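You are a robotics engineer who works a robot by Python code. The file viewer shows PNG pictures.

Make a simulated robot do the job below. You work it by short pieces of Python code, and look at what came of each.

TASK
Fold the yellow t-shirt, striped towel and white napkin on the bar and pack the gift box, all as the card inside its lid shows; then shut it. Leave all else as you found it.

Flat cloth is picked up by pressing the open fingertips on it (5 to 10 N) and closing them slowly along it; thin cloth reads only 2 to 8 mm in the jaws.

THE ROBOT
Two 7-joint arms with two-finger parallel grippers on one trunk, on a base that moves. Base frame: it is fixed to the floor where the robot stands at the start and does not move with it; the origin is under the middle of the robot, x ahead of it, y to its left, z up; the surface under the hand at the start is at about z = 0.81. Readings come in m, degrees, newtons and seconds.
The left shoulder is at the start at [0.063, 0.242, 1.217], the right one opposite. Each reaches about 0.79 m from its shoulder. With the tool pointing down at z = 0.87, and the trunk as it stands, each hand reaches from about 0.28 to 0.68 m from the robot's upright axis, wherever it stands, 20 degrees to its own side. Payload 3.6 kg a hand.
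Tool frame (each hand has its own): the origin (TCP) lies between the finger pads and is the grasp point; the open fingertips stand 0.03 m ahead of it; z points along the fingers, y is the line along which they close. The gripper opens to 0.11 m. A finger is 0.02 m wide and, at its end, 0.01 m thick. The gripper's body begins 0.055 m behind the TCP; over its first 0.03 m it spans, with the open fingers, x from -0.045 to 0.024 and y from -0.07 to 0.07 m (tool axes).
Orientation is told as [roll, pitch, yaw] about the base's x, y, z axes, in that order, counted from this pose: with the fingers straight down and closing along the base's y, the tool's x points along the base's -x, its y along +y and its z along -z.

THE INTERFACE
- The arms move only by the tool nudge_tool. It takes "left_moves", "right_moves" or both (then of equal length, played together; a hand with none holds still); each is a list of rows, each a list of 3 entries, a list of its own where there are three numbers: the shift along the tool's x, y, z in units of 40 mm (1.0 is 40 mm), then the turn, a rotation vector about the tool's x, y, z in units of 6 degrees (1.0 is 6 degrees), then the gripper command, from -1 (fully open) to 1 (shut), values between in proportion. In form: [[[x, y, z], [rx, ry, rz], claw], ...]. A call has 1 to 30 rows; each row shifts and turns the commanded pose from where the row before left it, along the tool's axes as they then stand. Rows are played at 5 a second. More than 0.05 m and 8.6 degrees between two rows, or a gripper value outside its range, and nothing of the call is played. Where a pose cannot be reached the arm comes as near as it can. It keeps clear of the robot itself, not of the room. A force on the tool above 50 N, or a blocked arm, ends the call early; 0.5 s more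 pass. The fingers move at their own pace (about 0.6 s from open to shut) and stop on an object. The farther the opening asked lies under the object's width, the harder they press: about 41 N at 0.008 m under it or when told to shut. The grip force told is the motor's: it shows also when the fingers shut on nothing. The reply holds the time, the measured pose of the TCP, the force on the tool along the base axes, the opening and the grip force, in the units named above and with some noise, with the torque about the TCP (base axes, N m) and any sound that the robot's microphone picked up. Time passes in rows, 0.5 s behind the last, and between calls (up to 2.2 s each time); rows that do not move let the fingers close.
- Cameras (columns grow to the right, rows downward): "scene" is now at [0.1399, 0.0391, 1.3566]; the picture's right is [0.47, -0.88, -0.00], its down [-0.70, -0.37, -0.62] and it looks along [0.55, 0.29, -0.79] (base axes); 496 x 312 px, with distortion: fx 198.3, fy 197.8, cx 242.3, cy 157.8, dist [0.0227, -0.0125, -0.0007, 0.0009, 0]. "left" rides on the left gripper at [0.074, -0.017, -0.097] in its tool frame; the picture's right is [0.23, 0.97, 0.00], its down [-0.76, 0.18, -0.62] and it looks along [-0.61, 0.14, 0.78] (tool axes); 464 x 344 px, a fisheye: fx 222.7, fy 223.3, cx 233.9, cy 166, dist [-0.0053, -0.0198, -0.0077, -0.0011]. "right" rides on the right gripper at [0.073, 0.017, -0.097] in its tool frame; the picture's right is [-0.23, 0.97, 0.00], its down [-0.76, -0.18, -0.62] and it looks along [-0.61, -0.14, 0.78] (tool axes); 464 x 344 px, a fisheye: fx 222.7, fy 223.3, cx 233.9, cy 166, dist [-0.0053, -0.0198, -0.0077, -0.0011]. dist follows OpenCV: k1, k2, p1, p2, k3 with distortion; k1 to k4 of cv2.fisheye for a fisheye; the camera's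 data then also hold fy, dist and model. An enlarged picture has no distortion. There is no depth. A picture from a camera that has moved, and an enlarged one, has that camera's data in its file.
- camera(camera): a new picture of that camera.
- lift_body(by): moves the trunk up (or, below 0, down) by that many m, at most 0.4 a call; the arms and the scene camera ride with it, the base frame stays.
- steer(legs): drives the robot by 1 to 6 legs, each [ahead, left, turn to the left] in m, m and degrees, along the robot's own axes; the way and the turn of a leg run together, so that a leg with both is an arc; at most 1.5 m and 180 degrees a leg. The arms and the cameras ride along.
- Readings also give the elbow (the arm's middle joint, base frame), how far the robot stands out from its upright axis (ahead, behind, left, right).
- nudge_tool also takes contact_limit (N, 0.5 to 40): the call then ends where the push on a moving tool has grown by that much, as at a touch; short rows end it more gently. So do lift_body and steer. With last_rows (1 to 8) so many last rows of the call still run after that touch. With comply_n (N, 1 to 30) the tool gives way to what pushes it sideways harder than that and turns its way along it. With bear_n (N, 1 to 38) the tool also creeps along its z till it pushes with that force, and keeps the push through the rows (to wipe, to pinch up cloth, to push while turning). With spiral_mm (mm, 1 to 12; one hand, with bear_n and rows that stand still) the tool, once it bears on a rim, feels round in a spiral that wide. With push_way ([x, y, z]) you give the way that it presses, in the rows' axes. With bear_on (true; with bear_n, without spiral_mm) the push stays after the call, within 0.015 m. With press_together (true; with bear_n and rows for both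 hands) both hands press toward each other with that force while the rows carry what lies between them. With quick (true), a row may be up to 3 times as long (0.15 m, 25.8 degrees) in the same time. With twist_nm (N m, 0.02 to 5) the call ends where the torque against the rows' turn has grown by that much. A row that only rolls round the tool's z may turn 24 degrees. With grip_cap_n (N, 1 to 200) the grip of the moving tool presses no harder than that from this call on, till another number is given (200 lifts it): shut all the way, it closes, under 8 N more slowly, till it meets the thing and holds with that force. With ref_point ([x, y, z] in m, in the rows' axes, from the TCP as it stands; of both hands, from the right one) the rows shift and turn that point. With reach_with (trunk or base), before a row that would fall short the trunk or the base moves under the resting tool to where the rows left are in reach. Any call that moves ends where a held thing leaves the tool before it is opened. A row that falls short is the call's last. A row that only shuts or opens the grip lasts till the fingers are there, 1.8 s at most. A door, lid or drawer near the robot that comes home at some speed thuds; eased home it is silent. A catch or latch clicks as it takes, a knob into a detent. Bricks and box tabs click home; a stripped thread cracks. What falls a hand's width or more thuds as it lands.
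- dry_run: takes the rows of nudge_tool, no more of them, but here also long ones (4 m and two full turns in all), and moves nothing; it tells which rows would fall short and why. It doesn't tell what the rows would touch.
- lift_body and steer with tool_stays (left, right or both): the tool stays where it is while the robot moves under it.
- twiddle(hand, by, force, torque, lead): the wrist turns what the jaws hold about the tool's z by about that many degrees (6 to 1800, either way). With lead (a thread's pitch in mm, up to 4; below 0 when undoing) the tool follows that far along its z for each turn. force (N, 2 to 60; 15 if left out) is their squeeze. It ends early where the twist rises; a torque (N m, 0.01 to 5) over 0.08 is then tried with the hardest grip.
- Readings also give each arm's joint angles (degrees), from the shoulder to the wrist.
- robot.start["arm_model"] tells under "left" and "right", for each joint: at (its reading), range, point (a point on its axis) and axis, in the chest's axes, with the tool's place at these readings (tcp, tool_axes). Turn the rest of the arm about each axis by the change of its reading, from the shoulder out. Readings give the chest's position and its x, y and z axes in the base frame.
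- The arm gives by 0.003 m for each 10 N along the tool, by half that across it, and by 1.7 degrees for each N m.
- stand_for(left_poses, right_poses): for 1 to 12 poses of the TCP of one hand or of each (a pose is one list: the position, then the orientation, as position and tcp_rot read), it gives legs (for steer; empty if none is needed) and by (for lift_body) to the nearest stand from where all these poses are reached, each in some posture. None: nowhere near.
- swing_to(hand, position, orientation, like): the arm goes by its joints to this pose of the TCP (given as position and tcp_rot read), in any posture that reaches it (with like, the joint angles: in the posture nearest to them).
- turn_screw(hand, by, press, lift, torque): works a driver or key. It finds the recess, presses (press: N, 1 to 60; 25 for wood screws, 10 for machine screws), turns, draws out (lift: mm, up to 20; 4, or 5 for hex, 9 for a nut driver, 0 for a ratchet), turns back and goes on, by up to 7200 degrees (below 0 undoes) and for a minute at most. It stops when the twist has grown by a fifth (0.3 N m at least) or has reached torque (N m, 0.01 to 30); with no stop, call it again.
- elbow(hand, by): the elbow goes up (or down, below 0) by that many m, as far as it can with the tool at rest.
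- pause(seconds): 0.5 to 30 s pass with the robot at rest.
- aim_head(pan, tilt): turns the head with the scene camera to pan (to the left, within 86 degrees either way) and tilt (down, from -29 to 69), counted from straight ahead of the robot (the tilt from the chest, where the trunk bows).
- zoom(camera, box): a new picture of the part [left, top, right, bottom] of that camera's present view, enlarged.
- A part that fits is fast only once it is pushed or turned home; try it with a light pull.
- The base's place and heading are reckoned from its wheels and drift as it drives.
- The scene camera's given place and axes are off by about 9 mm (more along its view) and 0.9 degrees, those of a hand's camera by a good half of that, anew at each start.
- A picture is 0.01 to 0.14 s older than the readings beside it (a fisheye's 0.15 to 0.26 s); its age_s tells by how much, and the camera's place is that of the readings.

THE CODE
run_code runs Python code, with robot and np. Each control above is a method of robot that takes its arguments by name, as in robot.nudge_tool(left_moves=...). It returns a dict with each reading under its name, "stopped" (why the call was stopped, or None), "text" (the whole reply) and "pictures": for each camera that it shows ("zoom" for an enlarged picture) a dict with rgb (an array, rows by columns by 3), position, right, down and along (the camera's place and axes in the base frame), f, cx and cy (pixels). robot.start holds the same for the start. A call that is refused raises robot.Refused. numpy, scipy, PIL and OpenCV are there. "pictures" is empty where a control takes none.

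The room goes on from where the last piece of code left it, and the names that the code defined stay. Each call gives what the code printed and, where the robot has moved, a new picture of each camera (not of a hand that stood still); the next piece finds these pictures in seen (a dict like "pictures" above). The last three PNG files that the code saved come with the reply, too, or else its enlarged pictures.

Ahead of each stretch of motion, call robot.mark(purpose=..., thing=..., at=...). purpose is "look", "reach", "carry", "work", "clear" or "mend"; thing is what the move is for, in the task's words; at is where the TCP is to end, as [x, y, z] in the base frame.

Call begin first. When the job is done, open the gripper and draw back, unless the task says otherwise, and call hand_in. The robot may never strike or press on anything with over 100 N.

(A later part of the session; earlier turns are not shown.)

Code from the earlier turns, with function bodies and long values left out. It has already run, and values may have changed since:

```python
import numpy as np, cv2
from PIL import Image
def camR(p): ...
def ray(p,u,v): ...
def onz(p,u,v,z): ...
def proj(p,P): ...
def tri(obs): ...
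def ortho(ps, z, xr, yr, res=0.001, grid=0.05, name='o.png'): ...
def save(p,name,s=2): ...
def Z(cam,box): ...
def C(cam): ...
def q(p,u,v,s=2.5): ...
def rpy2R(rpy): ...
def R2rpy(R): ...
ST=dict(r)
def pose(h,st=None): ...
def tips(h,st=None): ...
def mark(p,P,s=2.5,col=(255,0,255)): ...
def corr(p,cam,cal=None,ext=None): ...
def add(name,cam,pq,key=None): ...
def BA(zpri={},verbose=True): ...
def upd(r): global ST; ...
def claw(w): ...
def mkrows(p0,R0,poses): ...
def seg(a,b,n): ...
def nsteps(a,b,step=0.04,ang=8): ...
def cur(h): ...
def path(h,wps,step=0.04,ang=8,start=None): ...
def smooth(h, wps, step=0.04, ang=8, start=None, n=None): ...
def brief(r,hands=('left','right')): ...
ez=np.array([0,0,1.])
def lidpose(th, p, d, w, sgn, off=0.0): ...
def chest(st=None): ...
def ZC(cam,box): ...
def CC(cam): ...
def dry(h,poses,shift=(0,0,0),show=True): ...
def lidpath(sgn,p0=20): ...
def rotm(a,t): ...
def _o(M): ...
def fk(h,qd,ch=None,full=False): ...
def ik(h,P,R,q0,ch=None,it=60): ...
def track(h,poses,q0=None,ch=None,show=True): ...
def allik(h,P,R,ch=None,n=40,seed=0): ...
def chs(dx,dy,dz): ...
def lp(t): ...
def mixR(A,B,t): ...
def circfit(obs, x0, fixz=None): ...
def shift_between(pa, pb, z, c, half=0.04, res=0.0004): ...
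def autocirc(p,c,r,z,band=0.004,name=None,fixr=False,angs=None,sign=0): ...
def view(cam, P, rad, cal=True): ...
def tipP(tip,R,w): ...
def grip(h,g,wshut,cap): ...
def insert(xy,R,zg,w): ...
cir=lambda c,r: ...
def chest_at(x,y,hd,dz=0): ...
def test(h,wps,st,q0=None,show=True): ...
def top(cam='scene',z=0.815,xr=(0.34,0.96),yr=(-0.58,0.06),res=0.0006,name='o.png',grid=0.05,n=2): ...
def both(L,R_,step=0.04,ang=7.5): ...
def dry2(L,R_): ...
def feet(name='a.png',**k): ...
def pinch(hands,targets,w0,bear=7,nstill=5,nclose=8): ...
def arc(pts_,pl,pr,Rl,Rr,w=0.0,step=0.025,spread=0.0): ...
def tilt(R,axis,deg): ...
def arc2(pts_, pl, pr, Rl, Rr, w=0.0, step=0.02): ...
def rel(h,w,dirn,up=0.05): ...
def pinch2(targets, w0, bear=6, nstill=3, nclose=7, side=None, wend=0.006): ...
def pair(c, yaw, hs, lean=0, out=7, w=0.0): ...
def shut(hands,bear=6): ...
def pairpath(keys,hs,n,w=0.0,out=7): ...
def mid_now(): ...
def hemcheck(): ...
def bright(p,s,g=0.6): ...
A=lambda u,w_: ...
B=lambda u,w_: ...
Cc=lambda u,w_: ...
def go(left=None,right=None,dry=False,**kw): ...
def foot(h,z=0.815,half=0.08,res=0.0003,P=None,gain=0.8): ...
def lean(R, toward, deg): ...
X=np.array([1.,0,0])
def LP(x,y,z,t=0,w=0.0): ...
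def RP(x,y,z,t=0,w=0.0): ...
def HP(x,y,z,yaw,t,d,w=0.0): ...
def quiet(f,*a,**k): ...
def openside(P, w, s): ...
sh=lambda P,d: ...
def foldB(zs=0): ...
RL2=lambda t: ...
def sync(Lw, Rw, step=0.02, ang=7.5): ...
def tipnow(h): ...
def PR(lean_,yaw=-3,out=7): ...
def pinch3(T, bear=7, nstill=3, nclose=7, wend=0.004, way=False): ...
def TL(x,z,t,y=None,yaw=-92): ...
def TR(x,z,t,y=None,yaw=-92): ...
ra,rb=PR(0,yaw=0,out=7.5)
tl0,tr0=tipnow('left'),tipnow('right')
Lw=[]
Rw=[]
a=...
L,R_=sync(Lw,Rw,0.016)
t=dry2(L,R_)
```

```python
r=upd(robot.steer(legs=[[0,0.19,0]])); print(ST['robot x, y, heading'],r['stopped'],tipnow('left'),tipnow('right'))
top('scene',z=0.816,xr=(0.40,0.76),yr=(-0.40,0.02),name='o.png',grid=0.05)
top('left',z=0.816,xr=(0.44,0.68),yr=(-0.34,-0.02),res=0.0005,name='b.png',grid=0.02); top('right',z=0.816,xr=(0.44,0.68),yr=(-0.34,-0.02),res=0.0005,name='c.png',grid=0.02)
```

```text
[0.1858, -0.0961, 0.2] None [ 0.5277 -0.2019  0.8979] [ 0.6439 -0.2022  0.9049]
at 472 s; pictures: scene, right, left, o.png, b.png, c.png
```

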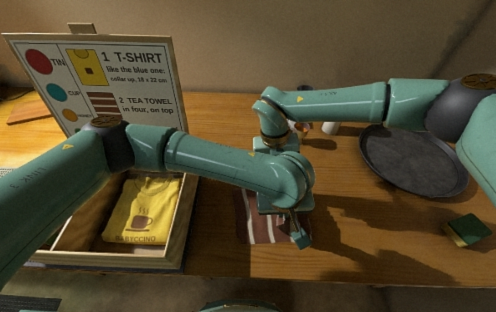

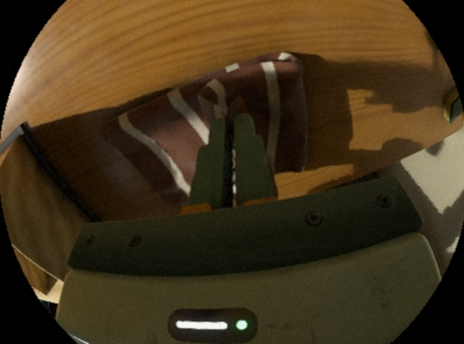

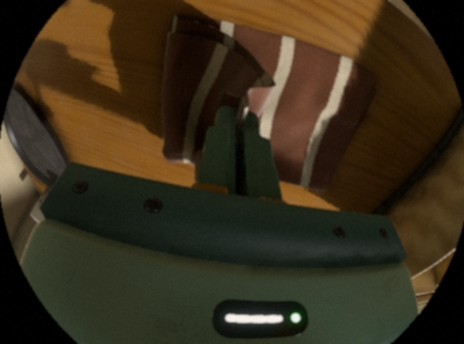

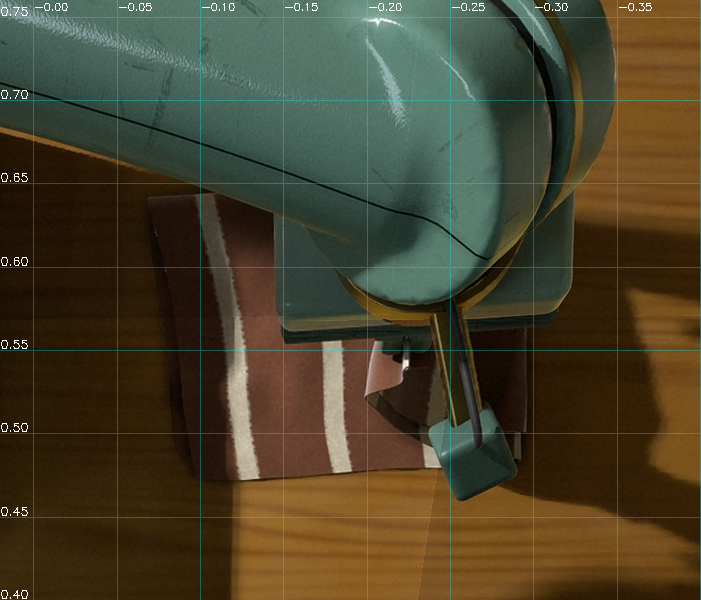

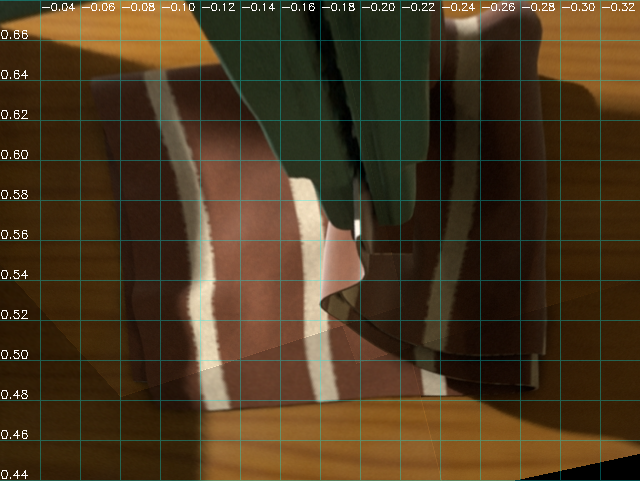

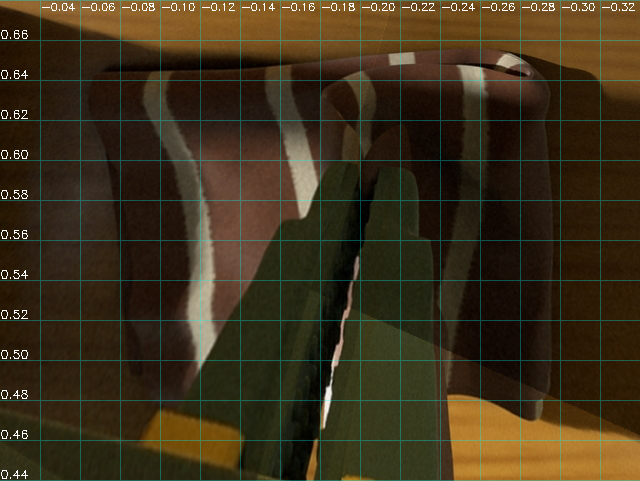

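```python
a,b=PR(-15,4,7.5); a2,b2=PR(-20,8,7.5)
Lw=[tipP([.515,-.165,.872],a,0),tipP([.507,-.141,.829],a2,0)]; Rw=[tipP([.638,-.15,.876],b,0),tipP([.633,-.115,.831],b2,0)]
L,R_=sync(Lw,Rw,0.014); a=L[-1]; b=R_[-1]
L+=[a]+[sh(openside(a,w,1),ez*dz) for w,dz in((0.02,0.003),(0.04,0.006),(0.06,0.008),(0.06,0.008))]
R_+=[b]+[sh(openside(b,w,-1),ez*dz) for w,dz in((0.02,0.003),(0.04,0.006),(0.056,0.008),(0.056,0.008))]
ra,rb=PR(-6,8,7.5)
Lw=[sh(L[-1],[-0.001,0.012,0.02]),tipP([.505,-.13,.89],ra,0.055)]; Rw=[sh(R_[-1],[-0.001,0.012,0.02]),tipP([.633,-.11,.89],rb,0.055)]
L+=smooth('left',Lw,start=L[-1],n=5); R_+=smooth('right',Rw,start=R_[-1],n=5); t=dry2(L,R_)
if 'every' in t:
    robot.mark(purpose='work',thing='striped towel',at=[0.503,-0.132,0.857])
    r=go(left=L,right=R_)
    top('scene',z=0.82,xr=(0.42,0.72),yr=(-0.36,0.0),name='o.png',grid=0.05)
    top('left',z=0.82,xr=(0.44,0.68),yr=(-0.34,-0.02),res=0.0005,name='b.png',grid=0.02); top('right',z=0.82,xr=(0.44,0.68),yr=(-0.34,-0.02),res=0.0005,name='c.png',grid=0.02)
```

```text
every row is in reach
t 476.6 stopped: None
  left [0.5012, -0.1276, 0.9196] [-6.0, -7.4, 8.7] F [0.0, 0.1, 0.1] w 0.0542 g 0.0 J [78.9, 9.5, -100.7, 116.0, 90.6, -100.9, 149.2] el [0.5401, 0.1691, 1.1398]
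  right [0.6362, -0.1067, 0.9196] [6.3, -7.6, -172.7] F [0.0, 0.0, 0.4] w 0.056 g 0.0 J [90.1, 5.1, -106.4, 77.9, -117.5, 97.2, 35.7] el [0.5549, -0.3381, 1.1959]
  > left joints allow a turn about the tool's z of: [320.0, -20.0]
  > right joints allow a turn about the tool's z of: [160.0, -210.0]
at 477 s; pictures: scene, right, left, o.png, b.png, c.png
```

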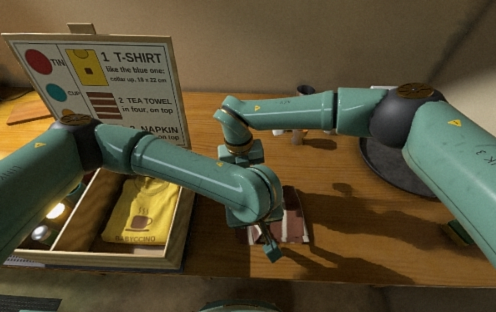

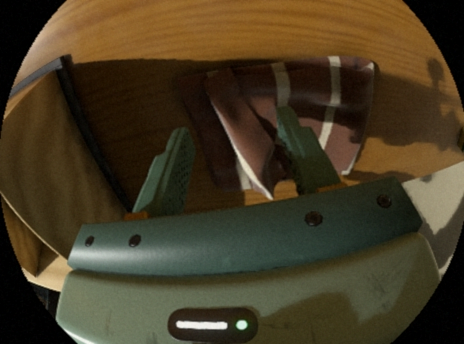

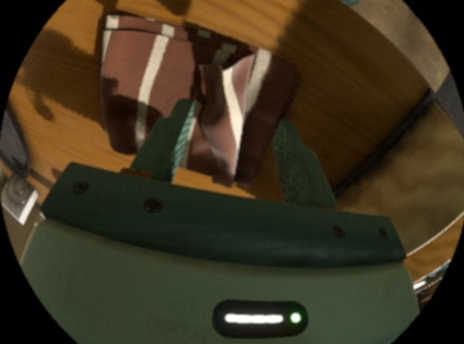

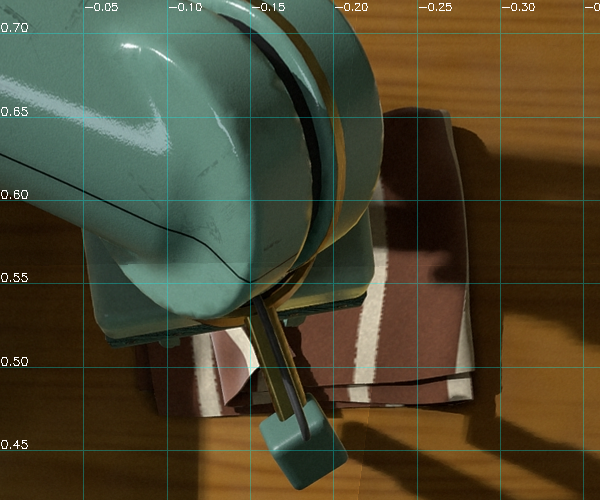

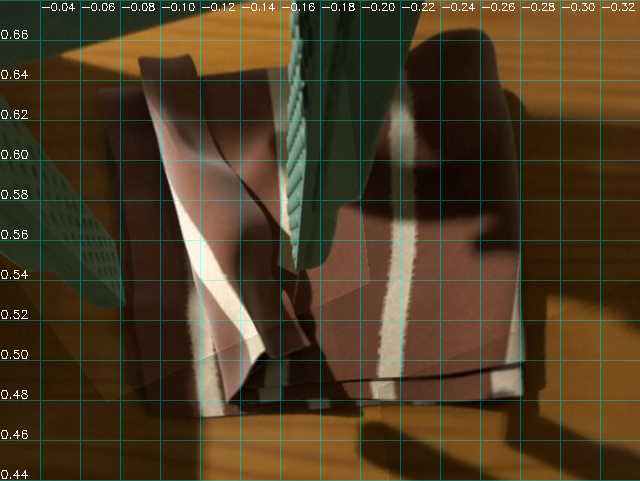

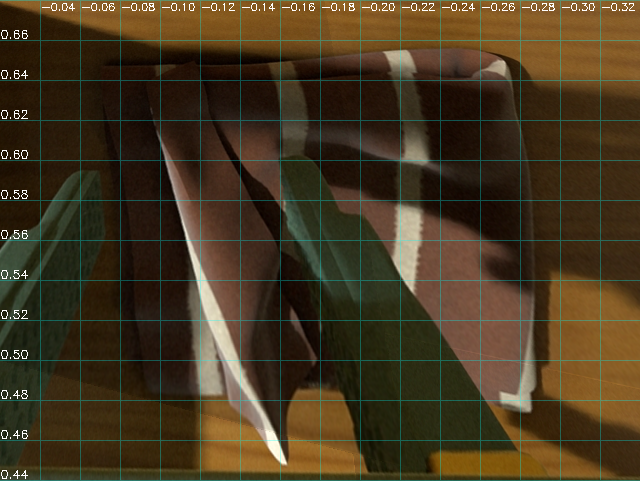

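```python
def g06(p,s=2,g=0.6): return cv2.resize((255*(p['rgb']/255.)**g).astype(np.uint8),None,fx=s,fy=s,interpolation=cv2.INTER_CUBIC)
pa=view('left',[0.55,-0.13,0.83],0.09); pb=view('right',[0.57,-0.13,0.83],0.09)
Image.fromarray(g06(pa)).save('a.png'); Image.fromarray(g06(pb)).save('b.png')
```

```text
at 477 s; pictures: a.png, b.png
```

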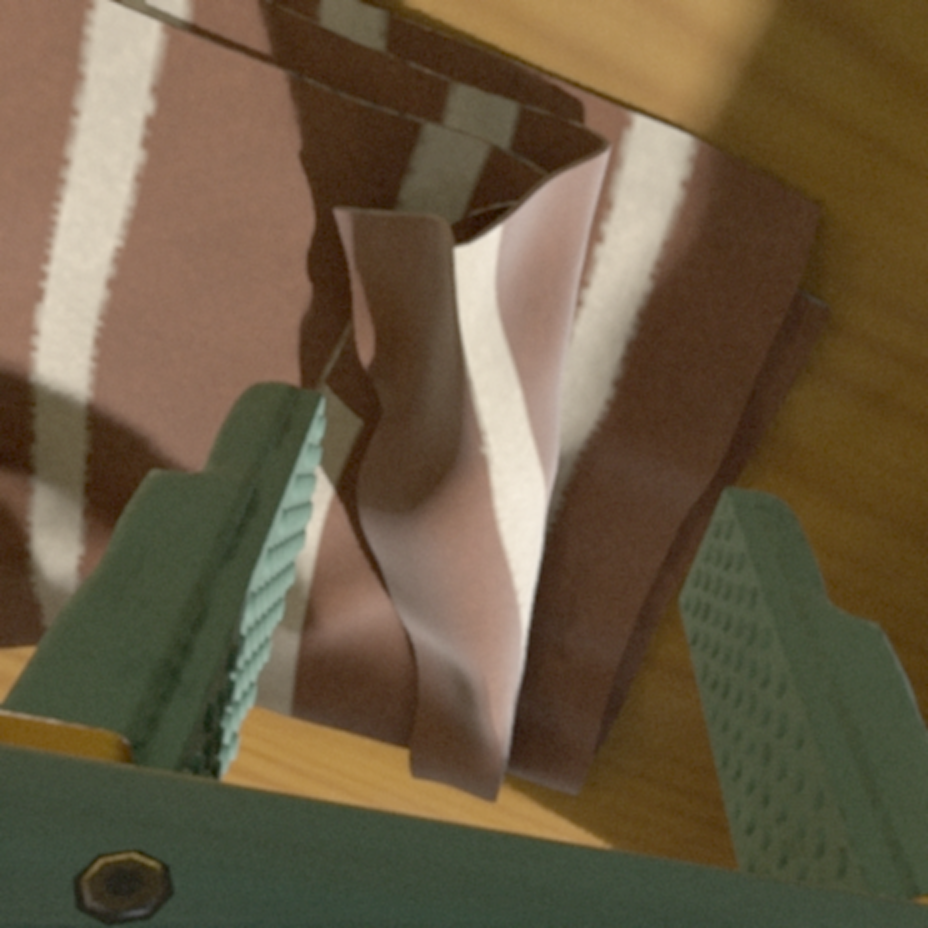

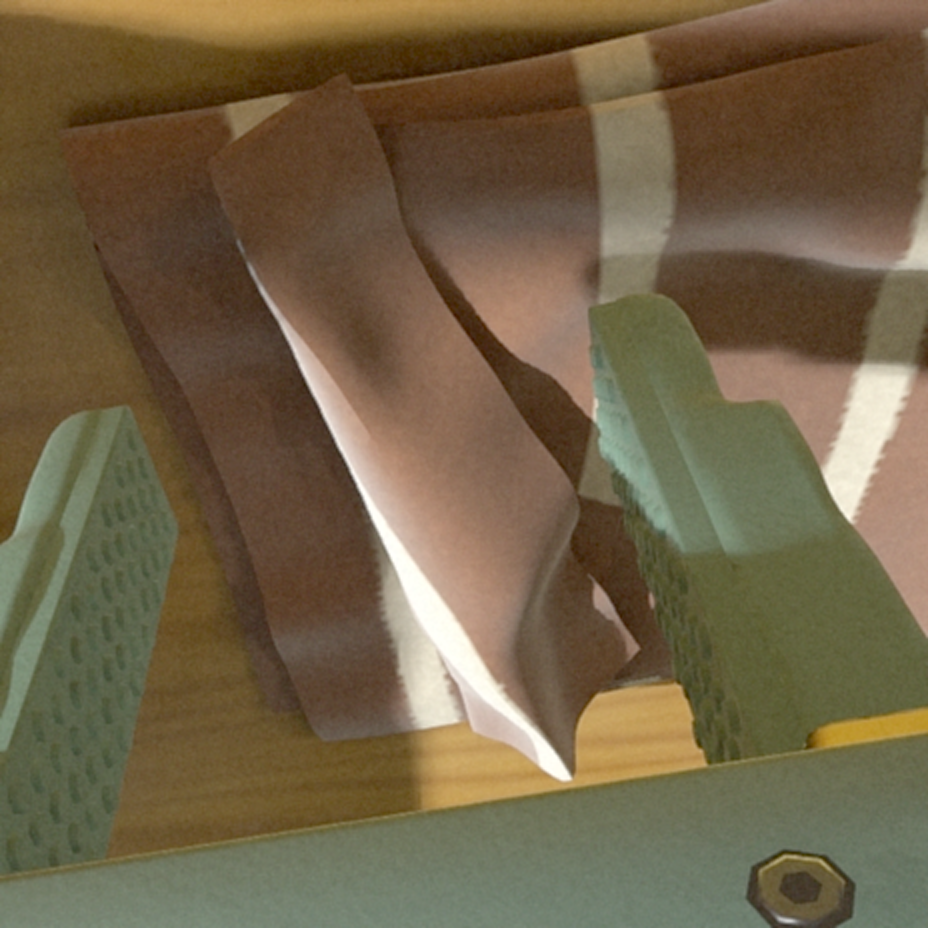

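```python
for nm,a,b in [('lip near corner',(336,209),(640,650)),('lip near top',(455,246),(570,779)),('lip near base',(610,147),(472,730)),('lip far corner',(412,775),(346,75)),('lip far base',(497,799),(208,162)),('far corner',(580,794),(60,131)),('near top corner',(820,203),(323,740)),('near low corner',(830,305),(270,712)),('lip mid',(358,490),(577,505))]:
    print(nm,tri([q(pa,*a,2),q(pb,*b,2)]))
```

```text
lip near corner (array([ 0.506 , -0.1749,  0.8253]), [0.0014, 0.0014])
lip near top (array([ 0.4925, -0.1516,  0.8505]), [0.0008, 0.0008])
lip near base (array([ 0.4788, -0.1338,  0.8204]), [0.0007, 0.0007])
lip far corner (array([ 0.65  , -0.1159,  0.822 ]), [0.0011, 0.0011])
lip far base (array([ 0.6414, -0.092 ,  0.8268]), [0.0013, 0.0013])
far corner (array([ 0.6435, -0.0675,  0.812 ]), [0.0021, 0.0021])
near top corner (array([ 0.4744, -0.0946,  0.812 ]), [0.0, 0.0])
near low corner (array([ 0.4892, -0.0823,  0.8116]), [0.0002, 0.0002])
lip mid (array([ 0.559 , -0.1557,  0.828 ]), [0.0013, 0.0013])
at 477 s; pictures: none, as the robot has not moved
```

```python
ra,rb=PR(2,3,7.5)
Lw=[tipP([.51,-.19,.89],PR(-2,5,7.5)[0],0.05),tipP([.515,-.26,.868],ra,0.045)]; Rw=[tipP([.637,-.18,.89],PR(-2,5,7.5)[1],0.05),tipP([.640,-.251,.868],rb,0.045)]
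L,R_=sync(Lw,Rw,0.025); t=dry2(L+[tipP([.515,-.262,.811],ra,0.045)],R_+[tipP([.64,-.253,.811],rb,0.045)])
if 'every' in t:
    robot.mark(purpose='reach',thing='striped towel',at=[0.511,-0.262,0.843])
    r=go(left=L,right=R_); feet('a.png',z=0.82,gain=0.6)
```

```text
every row is in reach
t 478.7 stopped: None
  left [0.5103, -0.2621, 0.8976] [2.1, -7.7, 2.6] F [0.0, -0.2, 0.0] w 0.0444 g 0.1 J [76.5, -19.4, -101.6, 78.2, 98.1, -103.3, 136.5] el [0.5101, 0.014, 1.1361]
  right [0.644, -0.2524, 0.8968] [-2.3, -7.5, -176.5] F [0.5, 0.2, 0.4] w 0.0448 g 0.0 J [86.7, 32.8, -104.8, 92.2, -116.4, 86.6, 31.1] el [0.5169, -0.483, 1.1851]
  > left joints allow a turn about the tool's z of: [310.0, -40.0]
  > right joints allow a turn about the tool's z of: [160.0, -200.0]
at 479 s; pictures: scene, right, left, a.png
```

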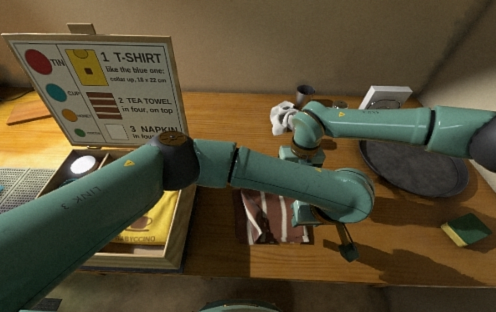

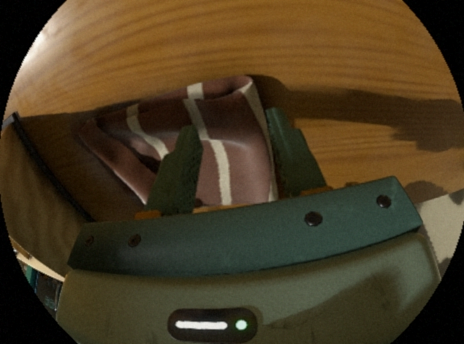

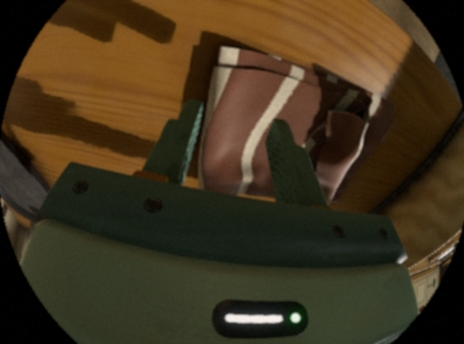

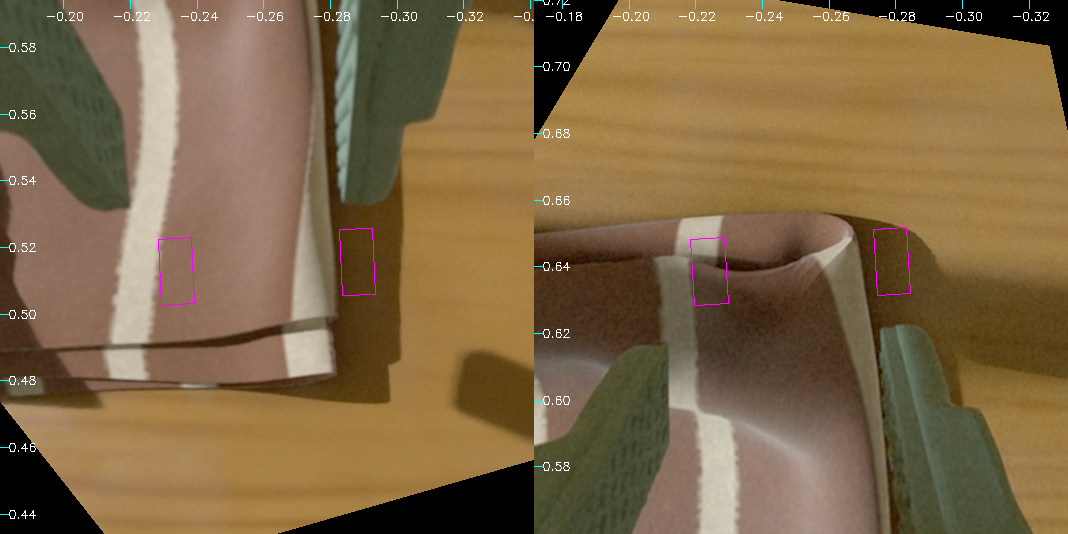

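```python
L,R_=both([tipP([.513,-.262,.832],ra,0.045)],[tipP([.637,-.2495,.832],rb,0.045)],step=0.02); go(left=L,right=R_,quiet=True)
r=pinch3(dict(left=([.513,-.262,.821],ra,0.045,1),right=([.637,-.2495,.823],rb,0.045,-1)),bear=8,wend=0.007); print(r['stopped'])
if r['stopped']: shut(['left','right'])
tl0,tr0=tipnow('left'),tipnow('right'); print(tl0,tr0)
robot.mark(purpose='carry',thing='striped towel',at=[0.51,-0.23,0.89])
a,b=cur('left'),cur('right')
L=[a,a]+seg(a,sh(a,[0,0.01,0.045]),3); R_=[b,b]+seg(b,sh(b,[0,0.01,0.045]),3)
r=go(left=L,right=R_)
Image.fromarray(g06(view('left',tipnow('left')-ez*0.01,0.06),1.5)).save('a.png'); Image.fromarray(g06(view('right',tipnow('right')-ez*0.01,0.06),1.5)).save('b.png')
```

```text
t 487.7 stopped: None
  left [0.5101, -0.2444, 0.8428] [1.8, -7.5, 3.1] F [1.9, -1.7, 5.3] w 0.0066 g 6.2 J [70.3, -16.8, -105.4, 76.2, 90.0, -97.2, 132.9] el [0.5021, 0.028, 1.104]
  right [0.6375, -0.2318, 0.846] [-2.0, -7.3, -176.5] F [-1.2, -1.1, 8.7] w 0.0059 g 16.0 J [80.6, 27.9, -105.4, 86.9, -119.0, 81.9, 33.8] el [0.5199, -0.4599, 1.1531]
  > left joints allow a turn about the tool's z of: [300.0, -40.0]
  > right joints allow a turn about the tool's z of: [160.0, -210.0]
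None
[ 0.514  -0.2432  0.8131] [ 0.6336 -0.231   0.8163]
t 489.2 stopped: None
  left [0.5103, -0.2334, 0.8846] [1.8, -7.4, 3.2] F [0.7, -0.1, 0.0] w 0.0038 g 40.8 J [76.0, -14.1, -103.1, 84.5, 96.1, -101.7, 138.0] el [0.5191, 0.0411, 1.1298]
  right [0.6384, -0.222, 0.8886] [-2.0, -7.3, -176.5] F [-0.7, 0.4, 0.1] w 0.0059 g 16.2 J [85.3, 28.4, -104.4, 91.3, -117.9, 86.4, 34.9] el [0.526, -0.462, 1.176]
  > left joints allow a turn about the tool's z of: [310.0, -30.0]
  > right joints allow a turn about the tool's z of: [160.0, -210.0]
at 490 s; pictures: scene, right, left, a.png, b.png
```

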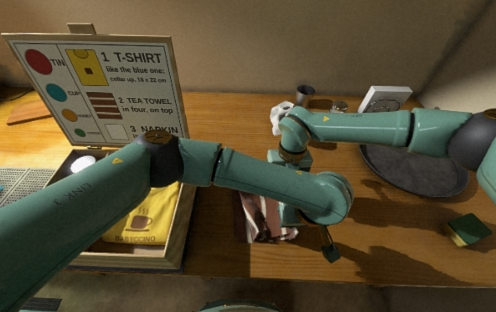

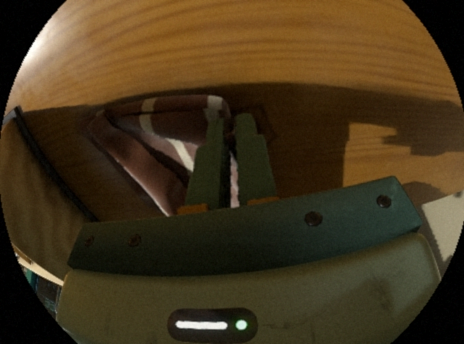

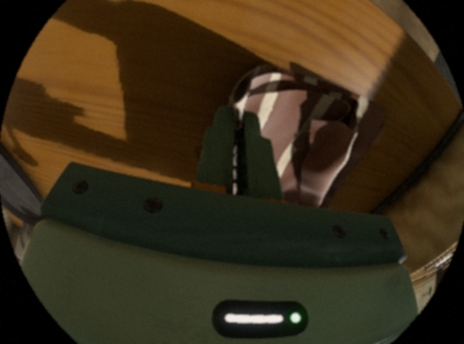

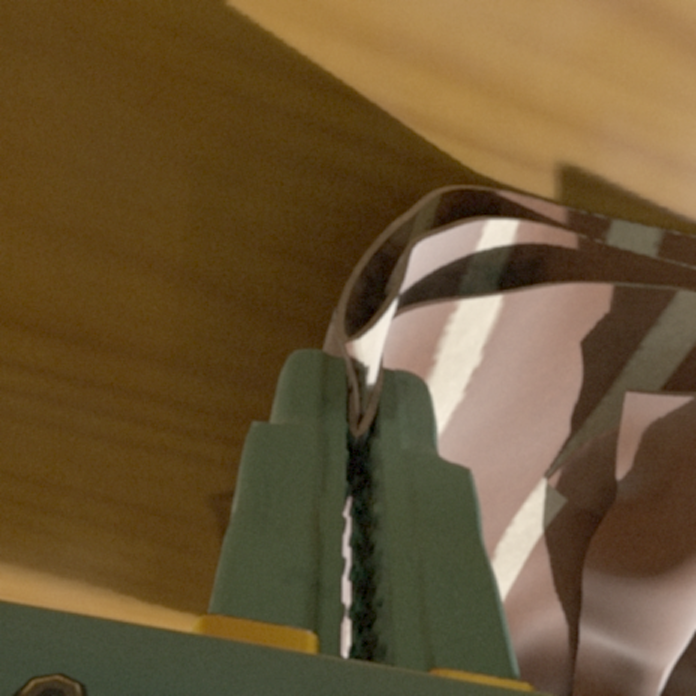

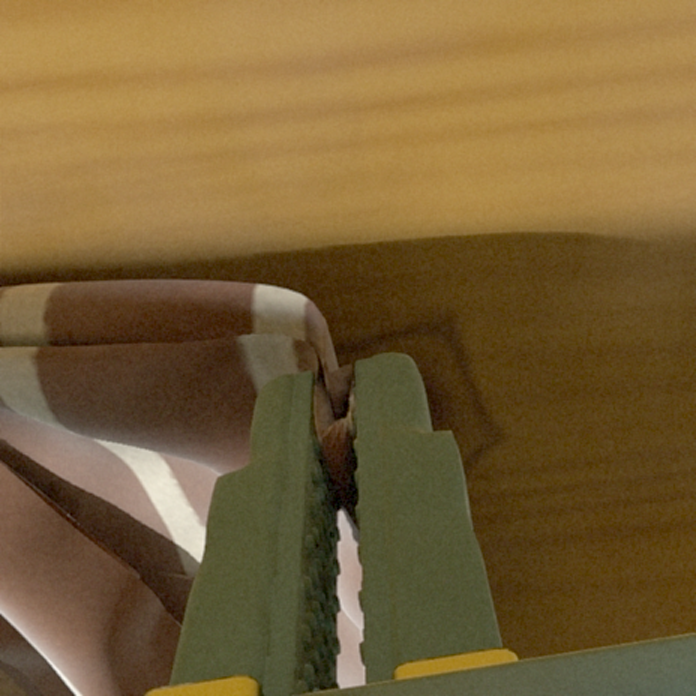

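```python
tl0,tr0=tipnow('left'),tipnow('right'); m0=(tl0+tr0)/2; hs=np.linalg.norm(tl0-tr0)/2; y0=np.degrees(np.arctan2(*(tr0-tl0)[[1,0]])); print(m0,hs,y0)
keys=[(m0,y0,2),([0.572,-0.18,0.95],3,2),([0.572,-0.15,1.04],-10,4),([0.575,-0.12,1.12],-50,8),([0.58,-0.095,1.16],-92,10)]
Lf,Rf=pairpath(keys,hs+0.001,0,out=7.5); print(len(Lf)); t=dry2(Lf,Rf)
if 'every' in t:
    robot.mark(purpose='carry',thing='striped towel',at=list(np.round(Lf[-1][0],3)))
    r=go(left=Lf,right=Rf)
    pa=view('scene',[0.58,-0.095,1.06],0.14); pb=view('left',[0.58,-0.05,1.04],0.1); pc=view('right',[0.58,-0.14,1.04],0.1)
    Image.fromarray(g06(pa,2,0.7)).save('a.png'); Image.fromarray(g06(pb,1.5,0.7)).save('b.png'); Image.fromarray(g06(pc,1.5,0.7)).save('c.png')
```

```text
[ 0.5743 -0.2267  0.8569] 0.06050134546876251 5.24530228686043
22
every row is in reach
t 496.7 stopped: None
  left [0.5781, -0.0292, 1.1891] [9.9, -7.5, -93.4] F [-0.5, 0.2, -0.6] w 0.0038 g 41.2 J [96.5, 26.0, -63.0, 116.8, 143.4, -134.9, 47.6] el [0.5351, 0.2578, 1.252]
  right [0.5728, -0.1572, 1.189] [-10.0, -7.0, 89.2] F [0.0, -0.1, 0.2] w 0.0049 g 40.4 J [109.6, 28.4, -77.3, 117.4, -119.3, 115.9, 143.7] el [0.523, -0.462, 1.3099]
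  > left joints allow a turn about the tool's z of: [240.0, -200.0]
  > right joints allow a turn about the tool's z of: [60.0, -320.0]
at 497 s; pictures: scene, right, left, a.png, b.png, c.png
```

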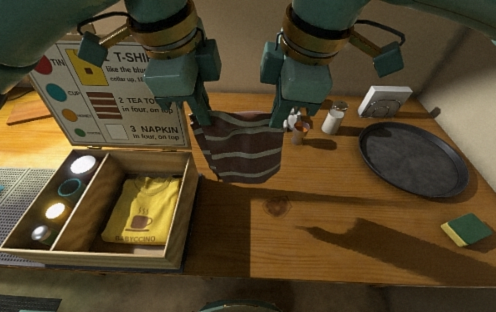

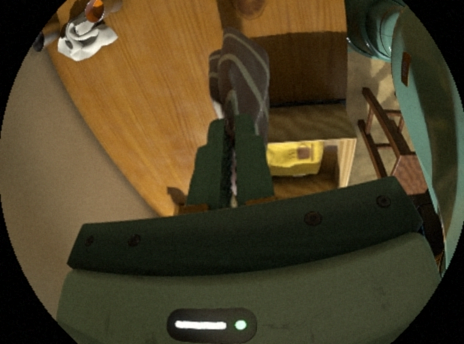

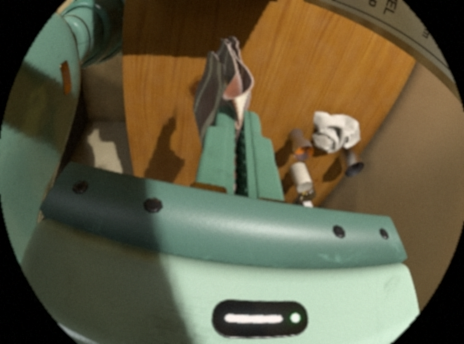

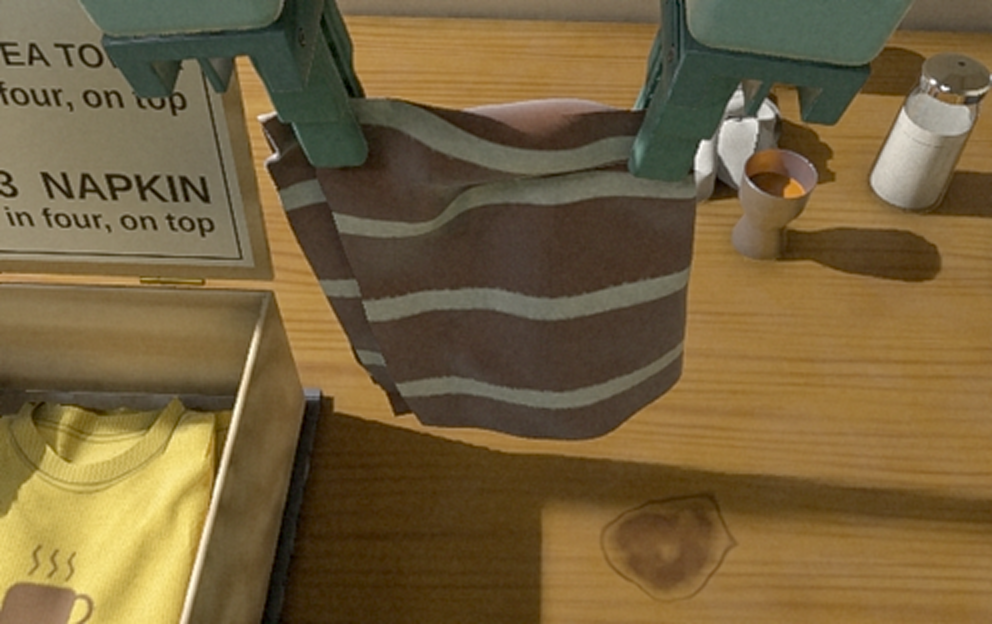

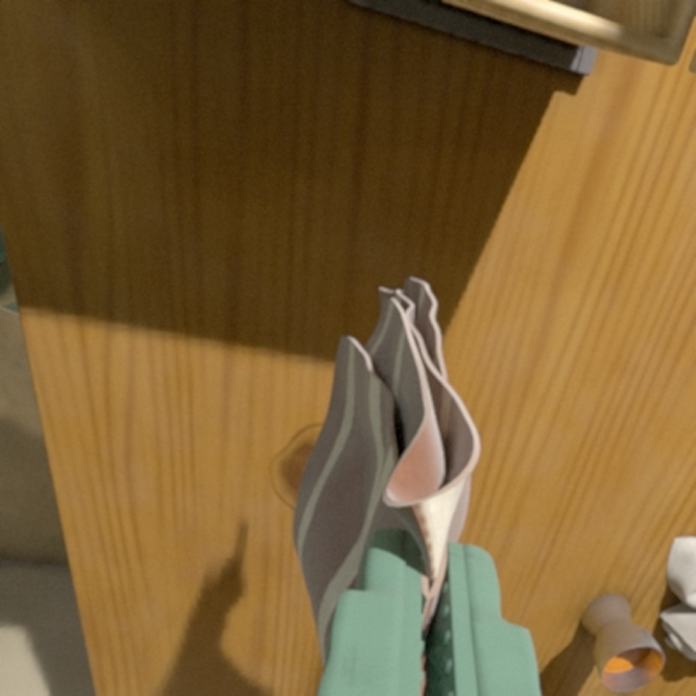

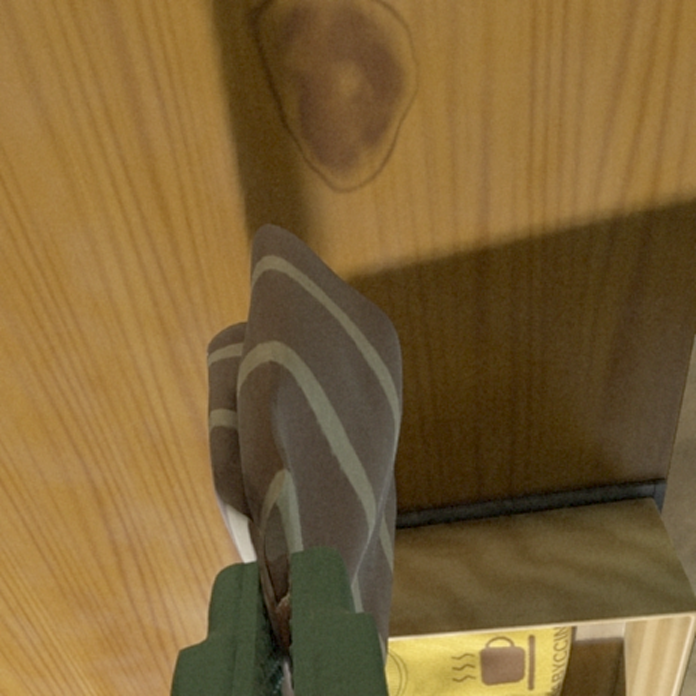

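```python
print('bottom layer L',tri([q(pa,422,425,2),q(pb,345,337,1.5)]))
print('2nd L',tri([q(pa,397,413,2),q(pb,380,288,1.5)]))
print('bottom R',tri([q(pa,682,372,2),q(pc,268,225,1.5)]))
def ony(p,u,v,y):
    d=ray(p,u,v); o=np.array(p['position']); return o+d*(y-o[1])/d[1]
for y in(-0.17,-0.16,-0.15,-0.14): print(y,ony(*q(pc,268,225,1.5),y),ony(*q(pc,243,322,1.5),y),ony(*q(pc,208,350,1.5),y))
for y in(-0.0,-0.015): print(y,[ony(*q(pb,*uv,1.5),y) for uv in((380,288),(398,291),(412,278))])
print(tipnow('left'),tipnow('right'))
```

```text
bottom layer L (array([ 0.5788, -0.0535,  0.9645]), [0.0009, 0.0009])
2nd L (array([ 0.5931, -0.0371,  0.9521]), [0.002, 0.002])
bottom R (array([ 0.5988, -0.1906,  0.9899]), [0.0006, 0.0006])
-0.17 [ 0.6254 -0.17    0.865 ] [ 0.6093 -0.17    1.0198] [ 0.6177 -0.17    1.041 ]
-0.16 [ 0.6385 -0.16    0.803 ] [ 0.6199 -0.16    0.9815] [ 0.6295 -0.16    1.0059]
-0.15 [ 0.6515 -0.15    0.7409] [ 0.6305 -0.15    0.9432] [ 0.6414 -0.15    0.9708]
-0.14 [ 0.6646 -0.14    0.6789] [ 0.6411 -0.14    0.9049] [ 0.6532 -0.14    0.9357]
-0.0 [array([0.5744, 0.    , 1.0877]), array([0.5789, 0.    , 1.0874]), array([0.5841, 0.    , 1.0739])]
-0.015 [array([ 0.5818, -0.015 ,  1.0303]), array([ 0.5877, -0.015 ,  1.0299]), array([ 0.5946, -0.015 ,  1.0121])]
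[ 0.583  -0.0334  1.1598] [ 0.5781 -0.1537  1.1597]
at 497 s; pictures: none, as the robot has not moved
```

```python
robot.mark(purpose='carry',thing='striped towel',at=[0.58,0.23,1.19])
r=upd(robot.steer(legs=[[0,0.265,0]])); print(ST['robot x, y, heading'],r['stopped'],tipnow('left'),tipnow('right'))
top('right',z=0.938,xr=(0.38,0.76),yr=(0.0,0.32),name='a.png',grid=0.02)
top('scene',z=0.838,xr=(0.38,0.76),yr=(0.0,0.36),name='b.png',grid=0.02)
```

```text
[0.1876, 0.1608, 0.9] None [0.5819 0.233  1.1598] [0.5779 0.1121 1.1589]
at 500 s; pictures: scene, right, left, a.png, b.png
```

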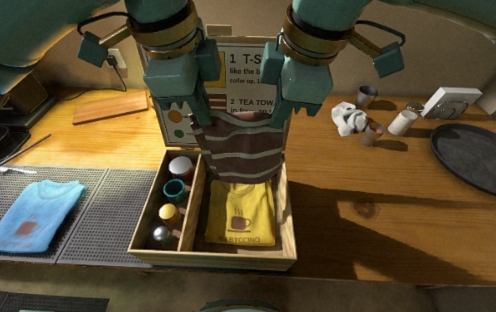

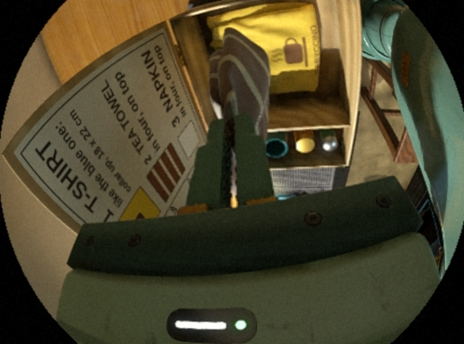

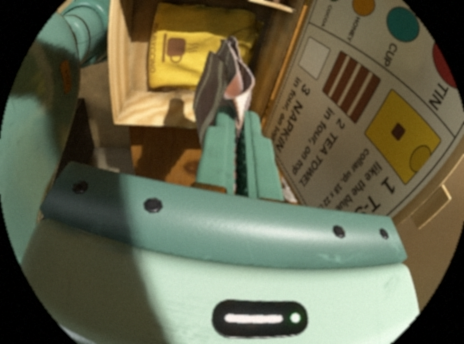

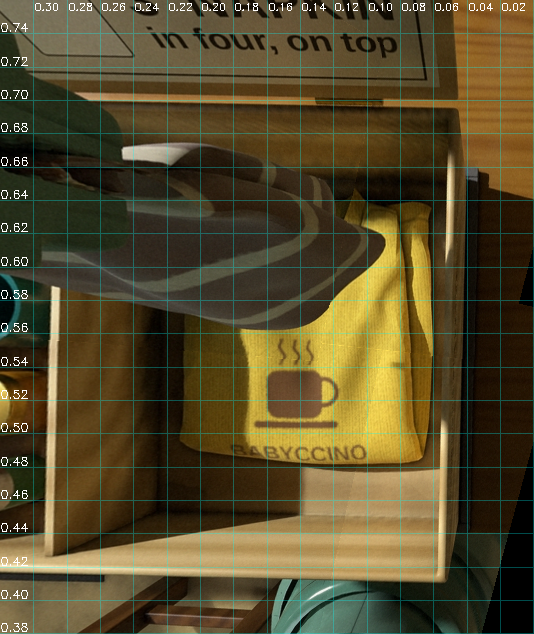

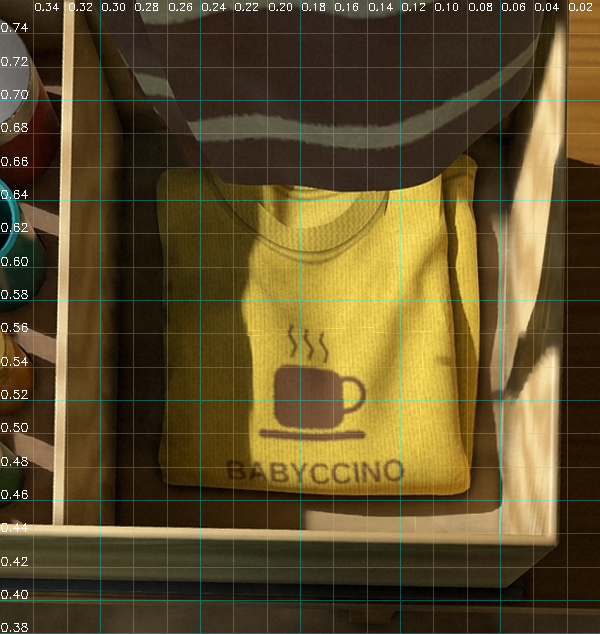

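```python
KL=[(0.632,0.246,1.122),(0.658,0.248,1.06),(0.62,0.245,1.02),(0.54,0.238,0.957),(0.466,0.232,0.878)]
KR=[(0.632,0.120,1.110),(0.660,0.122,1.046),(0.628,0.119,1.005),(0.555,0.113,0.947),(0.487,0.108,0.876)]
ys=[-90,-89,-87,-84,-82]; ls=[10,10,8,2,-5]
Lw=[tipP(p,PR(l,y,7.5)[0],0) for p,y,l in zip(KL,ys,ls)]; Rw=[tipP(p,PR(l,y,7.5)[1],0) for p,y,l in zip(KR,ys,ls)]
L,R_=sync(Lw,Rw,0.018); print(len(L)); t=dry2(L,R_)
if 'every' in t:
    robot.mark(purpose='carry',thing='striped towel',at=list(np.round(L[-1][0],3)))
    r=go(left=L,right=R_)
    Image.fromarray(g06(view('scene',[0.56,0.17,0.84],0.15),2,0.7)).save('a.png')
    Image.fromarray(g06(view('left',[0.58,0.17,0.85],0.11),1.5,0.6)).save('b.png'); Image.fromarray(g06(view('right',[0.58,0.19,0.85],0.11),1.5,0.6)).save('c.png')
```

```text
24
every row is in reach
t 505.7 stopped: None
  left [0.4673, 0.2358, 0.9074] [-5.1, -7.2, -81.6] F [0.0, -0.1, -0.1] w 0.0038 g 41.0 J [44.6, 28.7, -68.9, 128.4, 99.5, -127.2, 47.8] el [0.4251, 0.536, 1.0192]
  right [0.4898, 0.1032, 0.9055] [5.1, -7.7, 97.4] F [0.6, 0.5, 0.3] w 0.0049 g 41.4 J [73.7, 30.7, -96.5, 123.0, -138.6, 93.9, 148.5] el [0.5089, -0.2073, 1.1259]
  > left joints allow a turn about the tool's z of: [230.0, -120.0]
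  > right joints allow a turn about the tool's z of: [40.0, -350.0]
at 506 s; pictures: scene, right, left, a.png, b.png, c.png
```

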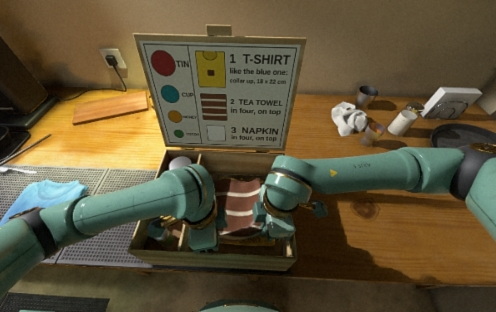

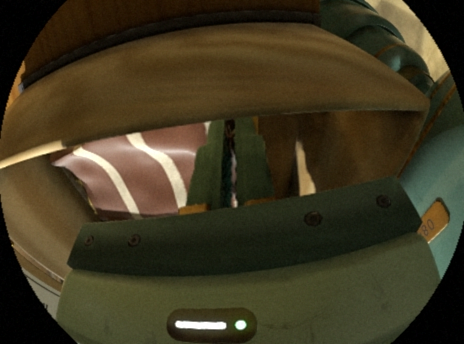

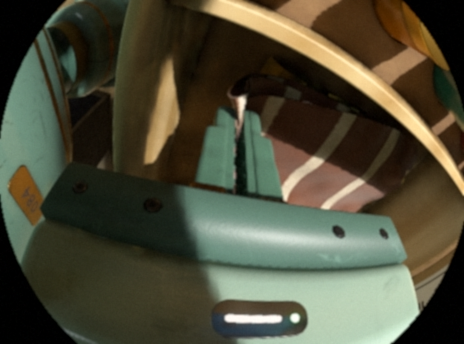

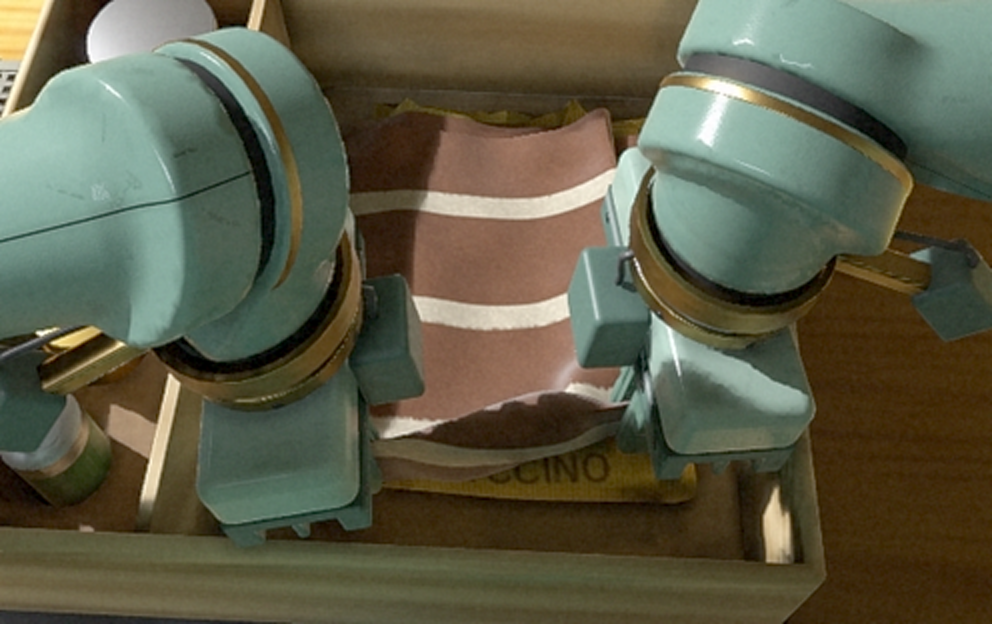

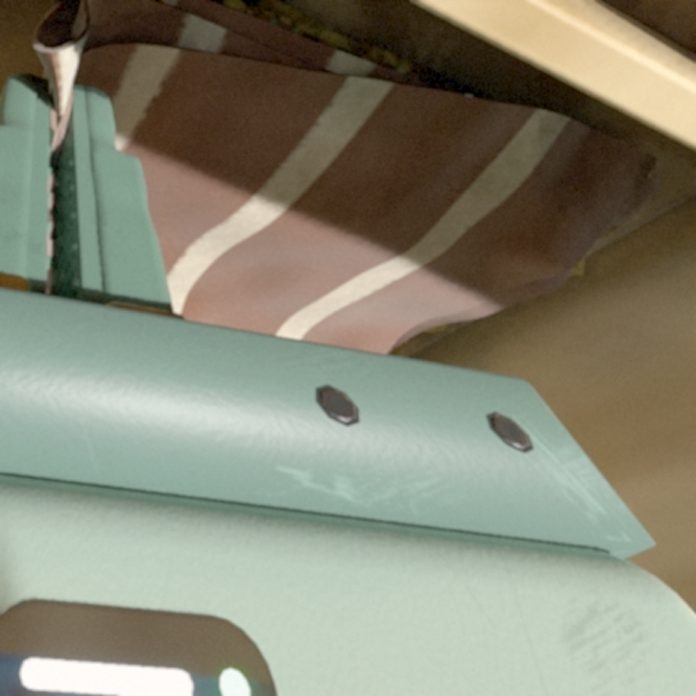

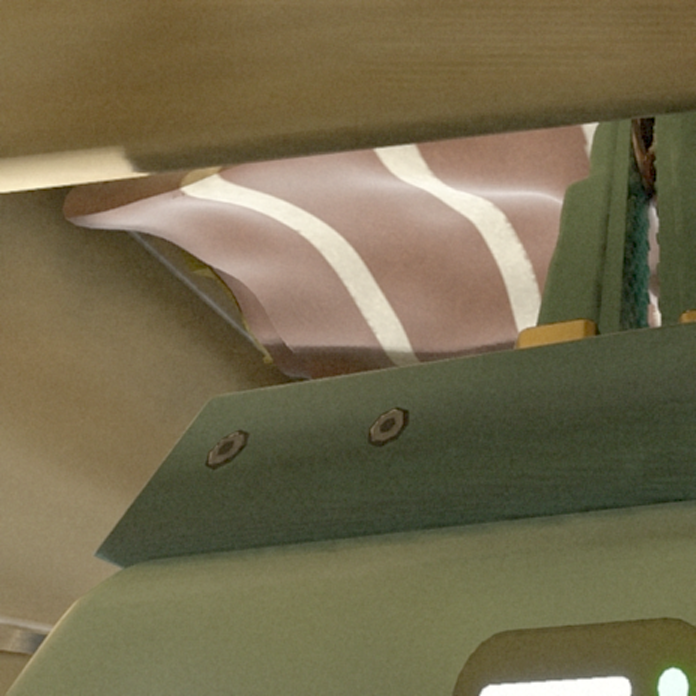

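```python
ra,rb=PR(2,-82,7.5)
a=tipP([0.466,0.232,0.876],ra,0.0); b=tipP([0.484,0.108,0.874],rb,0.0)
L=[a,(a[0],ra,0.014),(a[0],ra,0.022),(a[0],ra,0.022)]; R_=[b,sh((b[0],rb,0.02),[-0.004,0,0]),sh((b[0],rb,0.04),[-0.009,0,0]),sh((b[0],rb,0.04),[-0.009,0,0])]
Lw=[sh(L[-1],[0,0,0.04]),sh(L[-1],[0.01,0.01,0.095]),HP(.53,.29,1.03,-88,8,X,0.04)]; Rw=[sh(R_[-1],[0,0,0.04]),sh(R_[-1],[0.01,-0.01,0.095]),HP(.54,.03,1.03,105,8,X,0.04)]
L+=smooth('left',Lw,start=L[-1],n=8); R_+=smooth('right',Rw,start=R_[-1],n=8); t=dry2(L,R_)
if 'every' in t:
    robot.mark(purpose='clear',thing='striped towel',at=list(np.round(L[-1][0],3)))
    r=go(left=L,right=R_)
    Image.fromarray(g06(view('scene',[0.56,0.17,0.84],0.15),2,0.7)).save('a.png')
    top('scene',z=0.852,xr=(0.41,0.72),yr=(0.02,0.33),res=0.0004,name='o.png',grid=0.02)
    Image.fromarray(g06(view('left',[0.55,0.17,0.85],0.13),1.8,0.6)).save('b.png')
```

```text
every row is in reach
t 508.7 stopped: None
  left [0.5254, 0.2913, 1.0599] [8.2, -0.5, -87.9] F [-0.2, -0.1, -0.2] w 0.0403 g 0.1 J [77.5, 35.3, -68.7, 135.4, 131.0, -138.9, 58.6] el [0.4981, 0.5678, 1.1619]
  right [0.5355, 0.0313, 1.0611] [-7.6, 2.0, 105.0] F [0.1, 0.2, 0.3] w 0.0403 g 0.1 J [99.4, 41.5, -90.8, 135.0, -130.1, 109.1, 134.0] el [0.5009, -0.2581, 1.2521]
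  > left joints allow a turn about the tool's z of: [250.0, -130.0]
  > right joints allow a turn about the tool's z of: [60.0, -320.0]
at 509 s; pictures: scene, right, left, a.png, o.png, b.png
```

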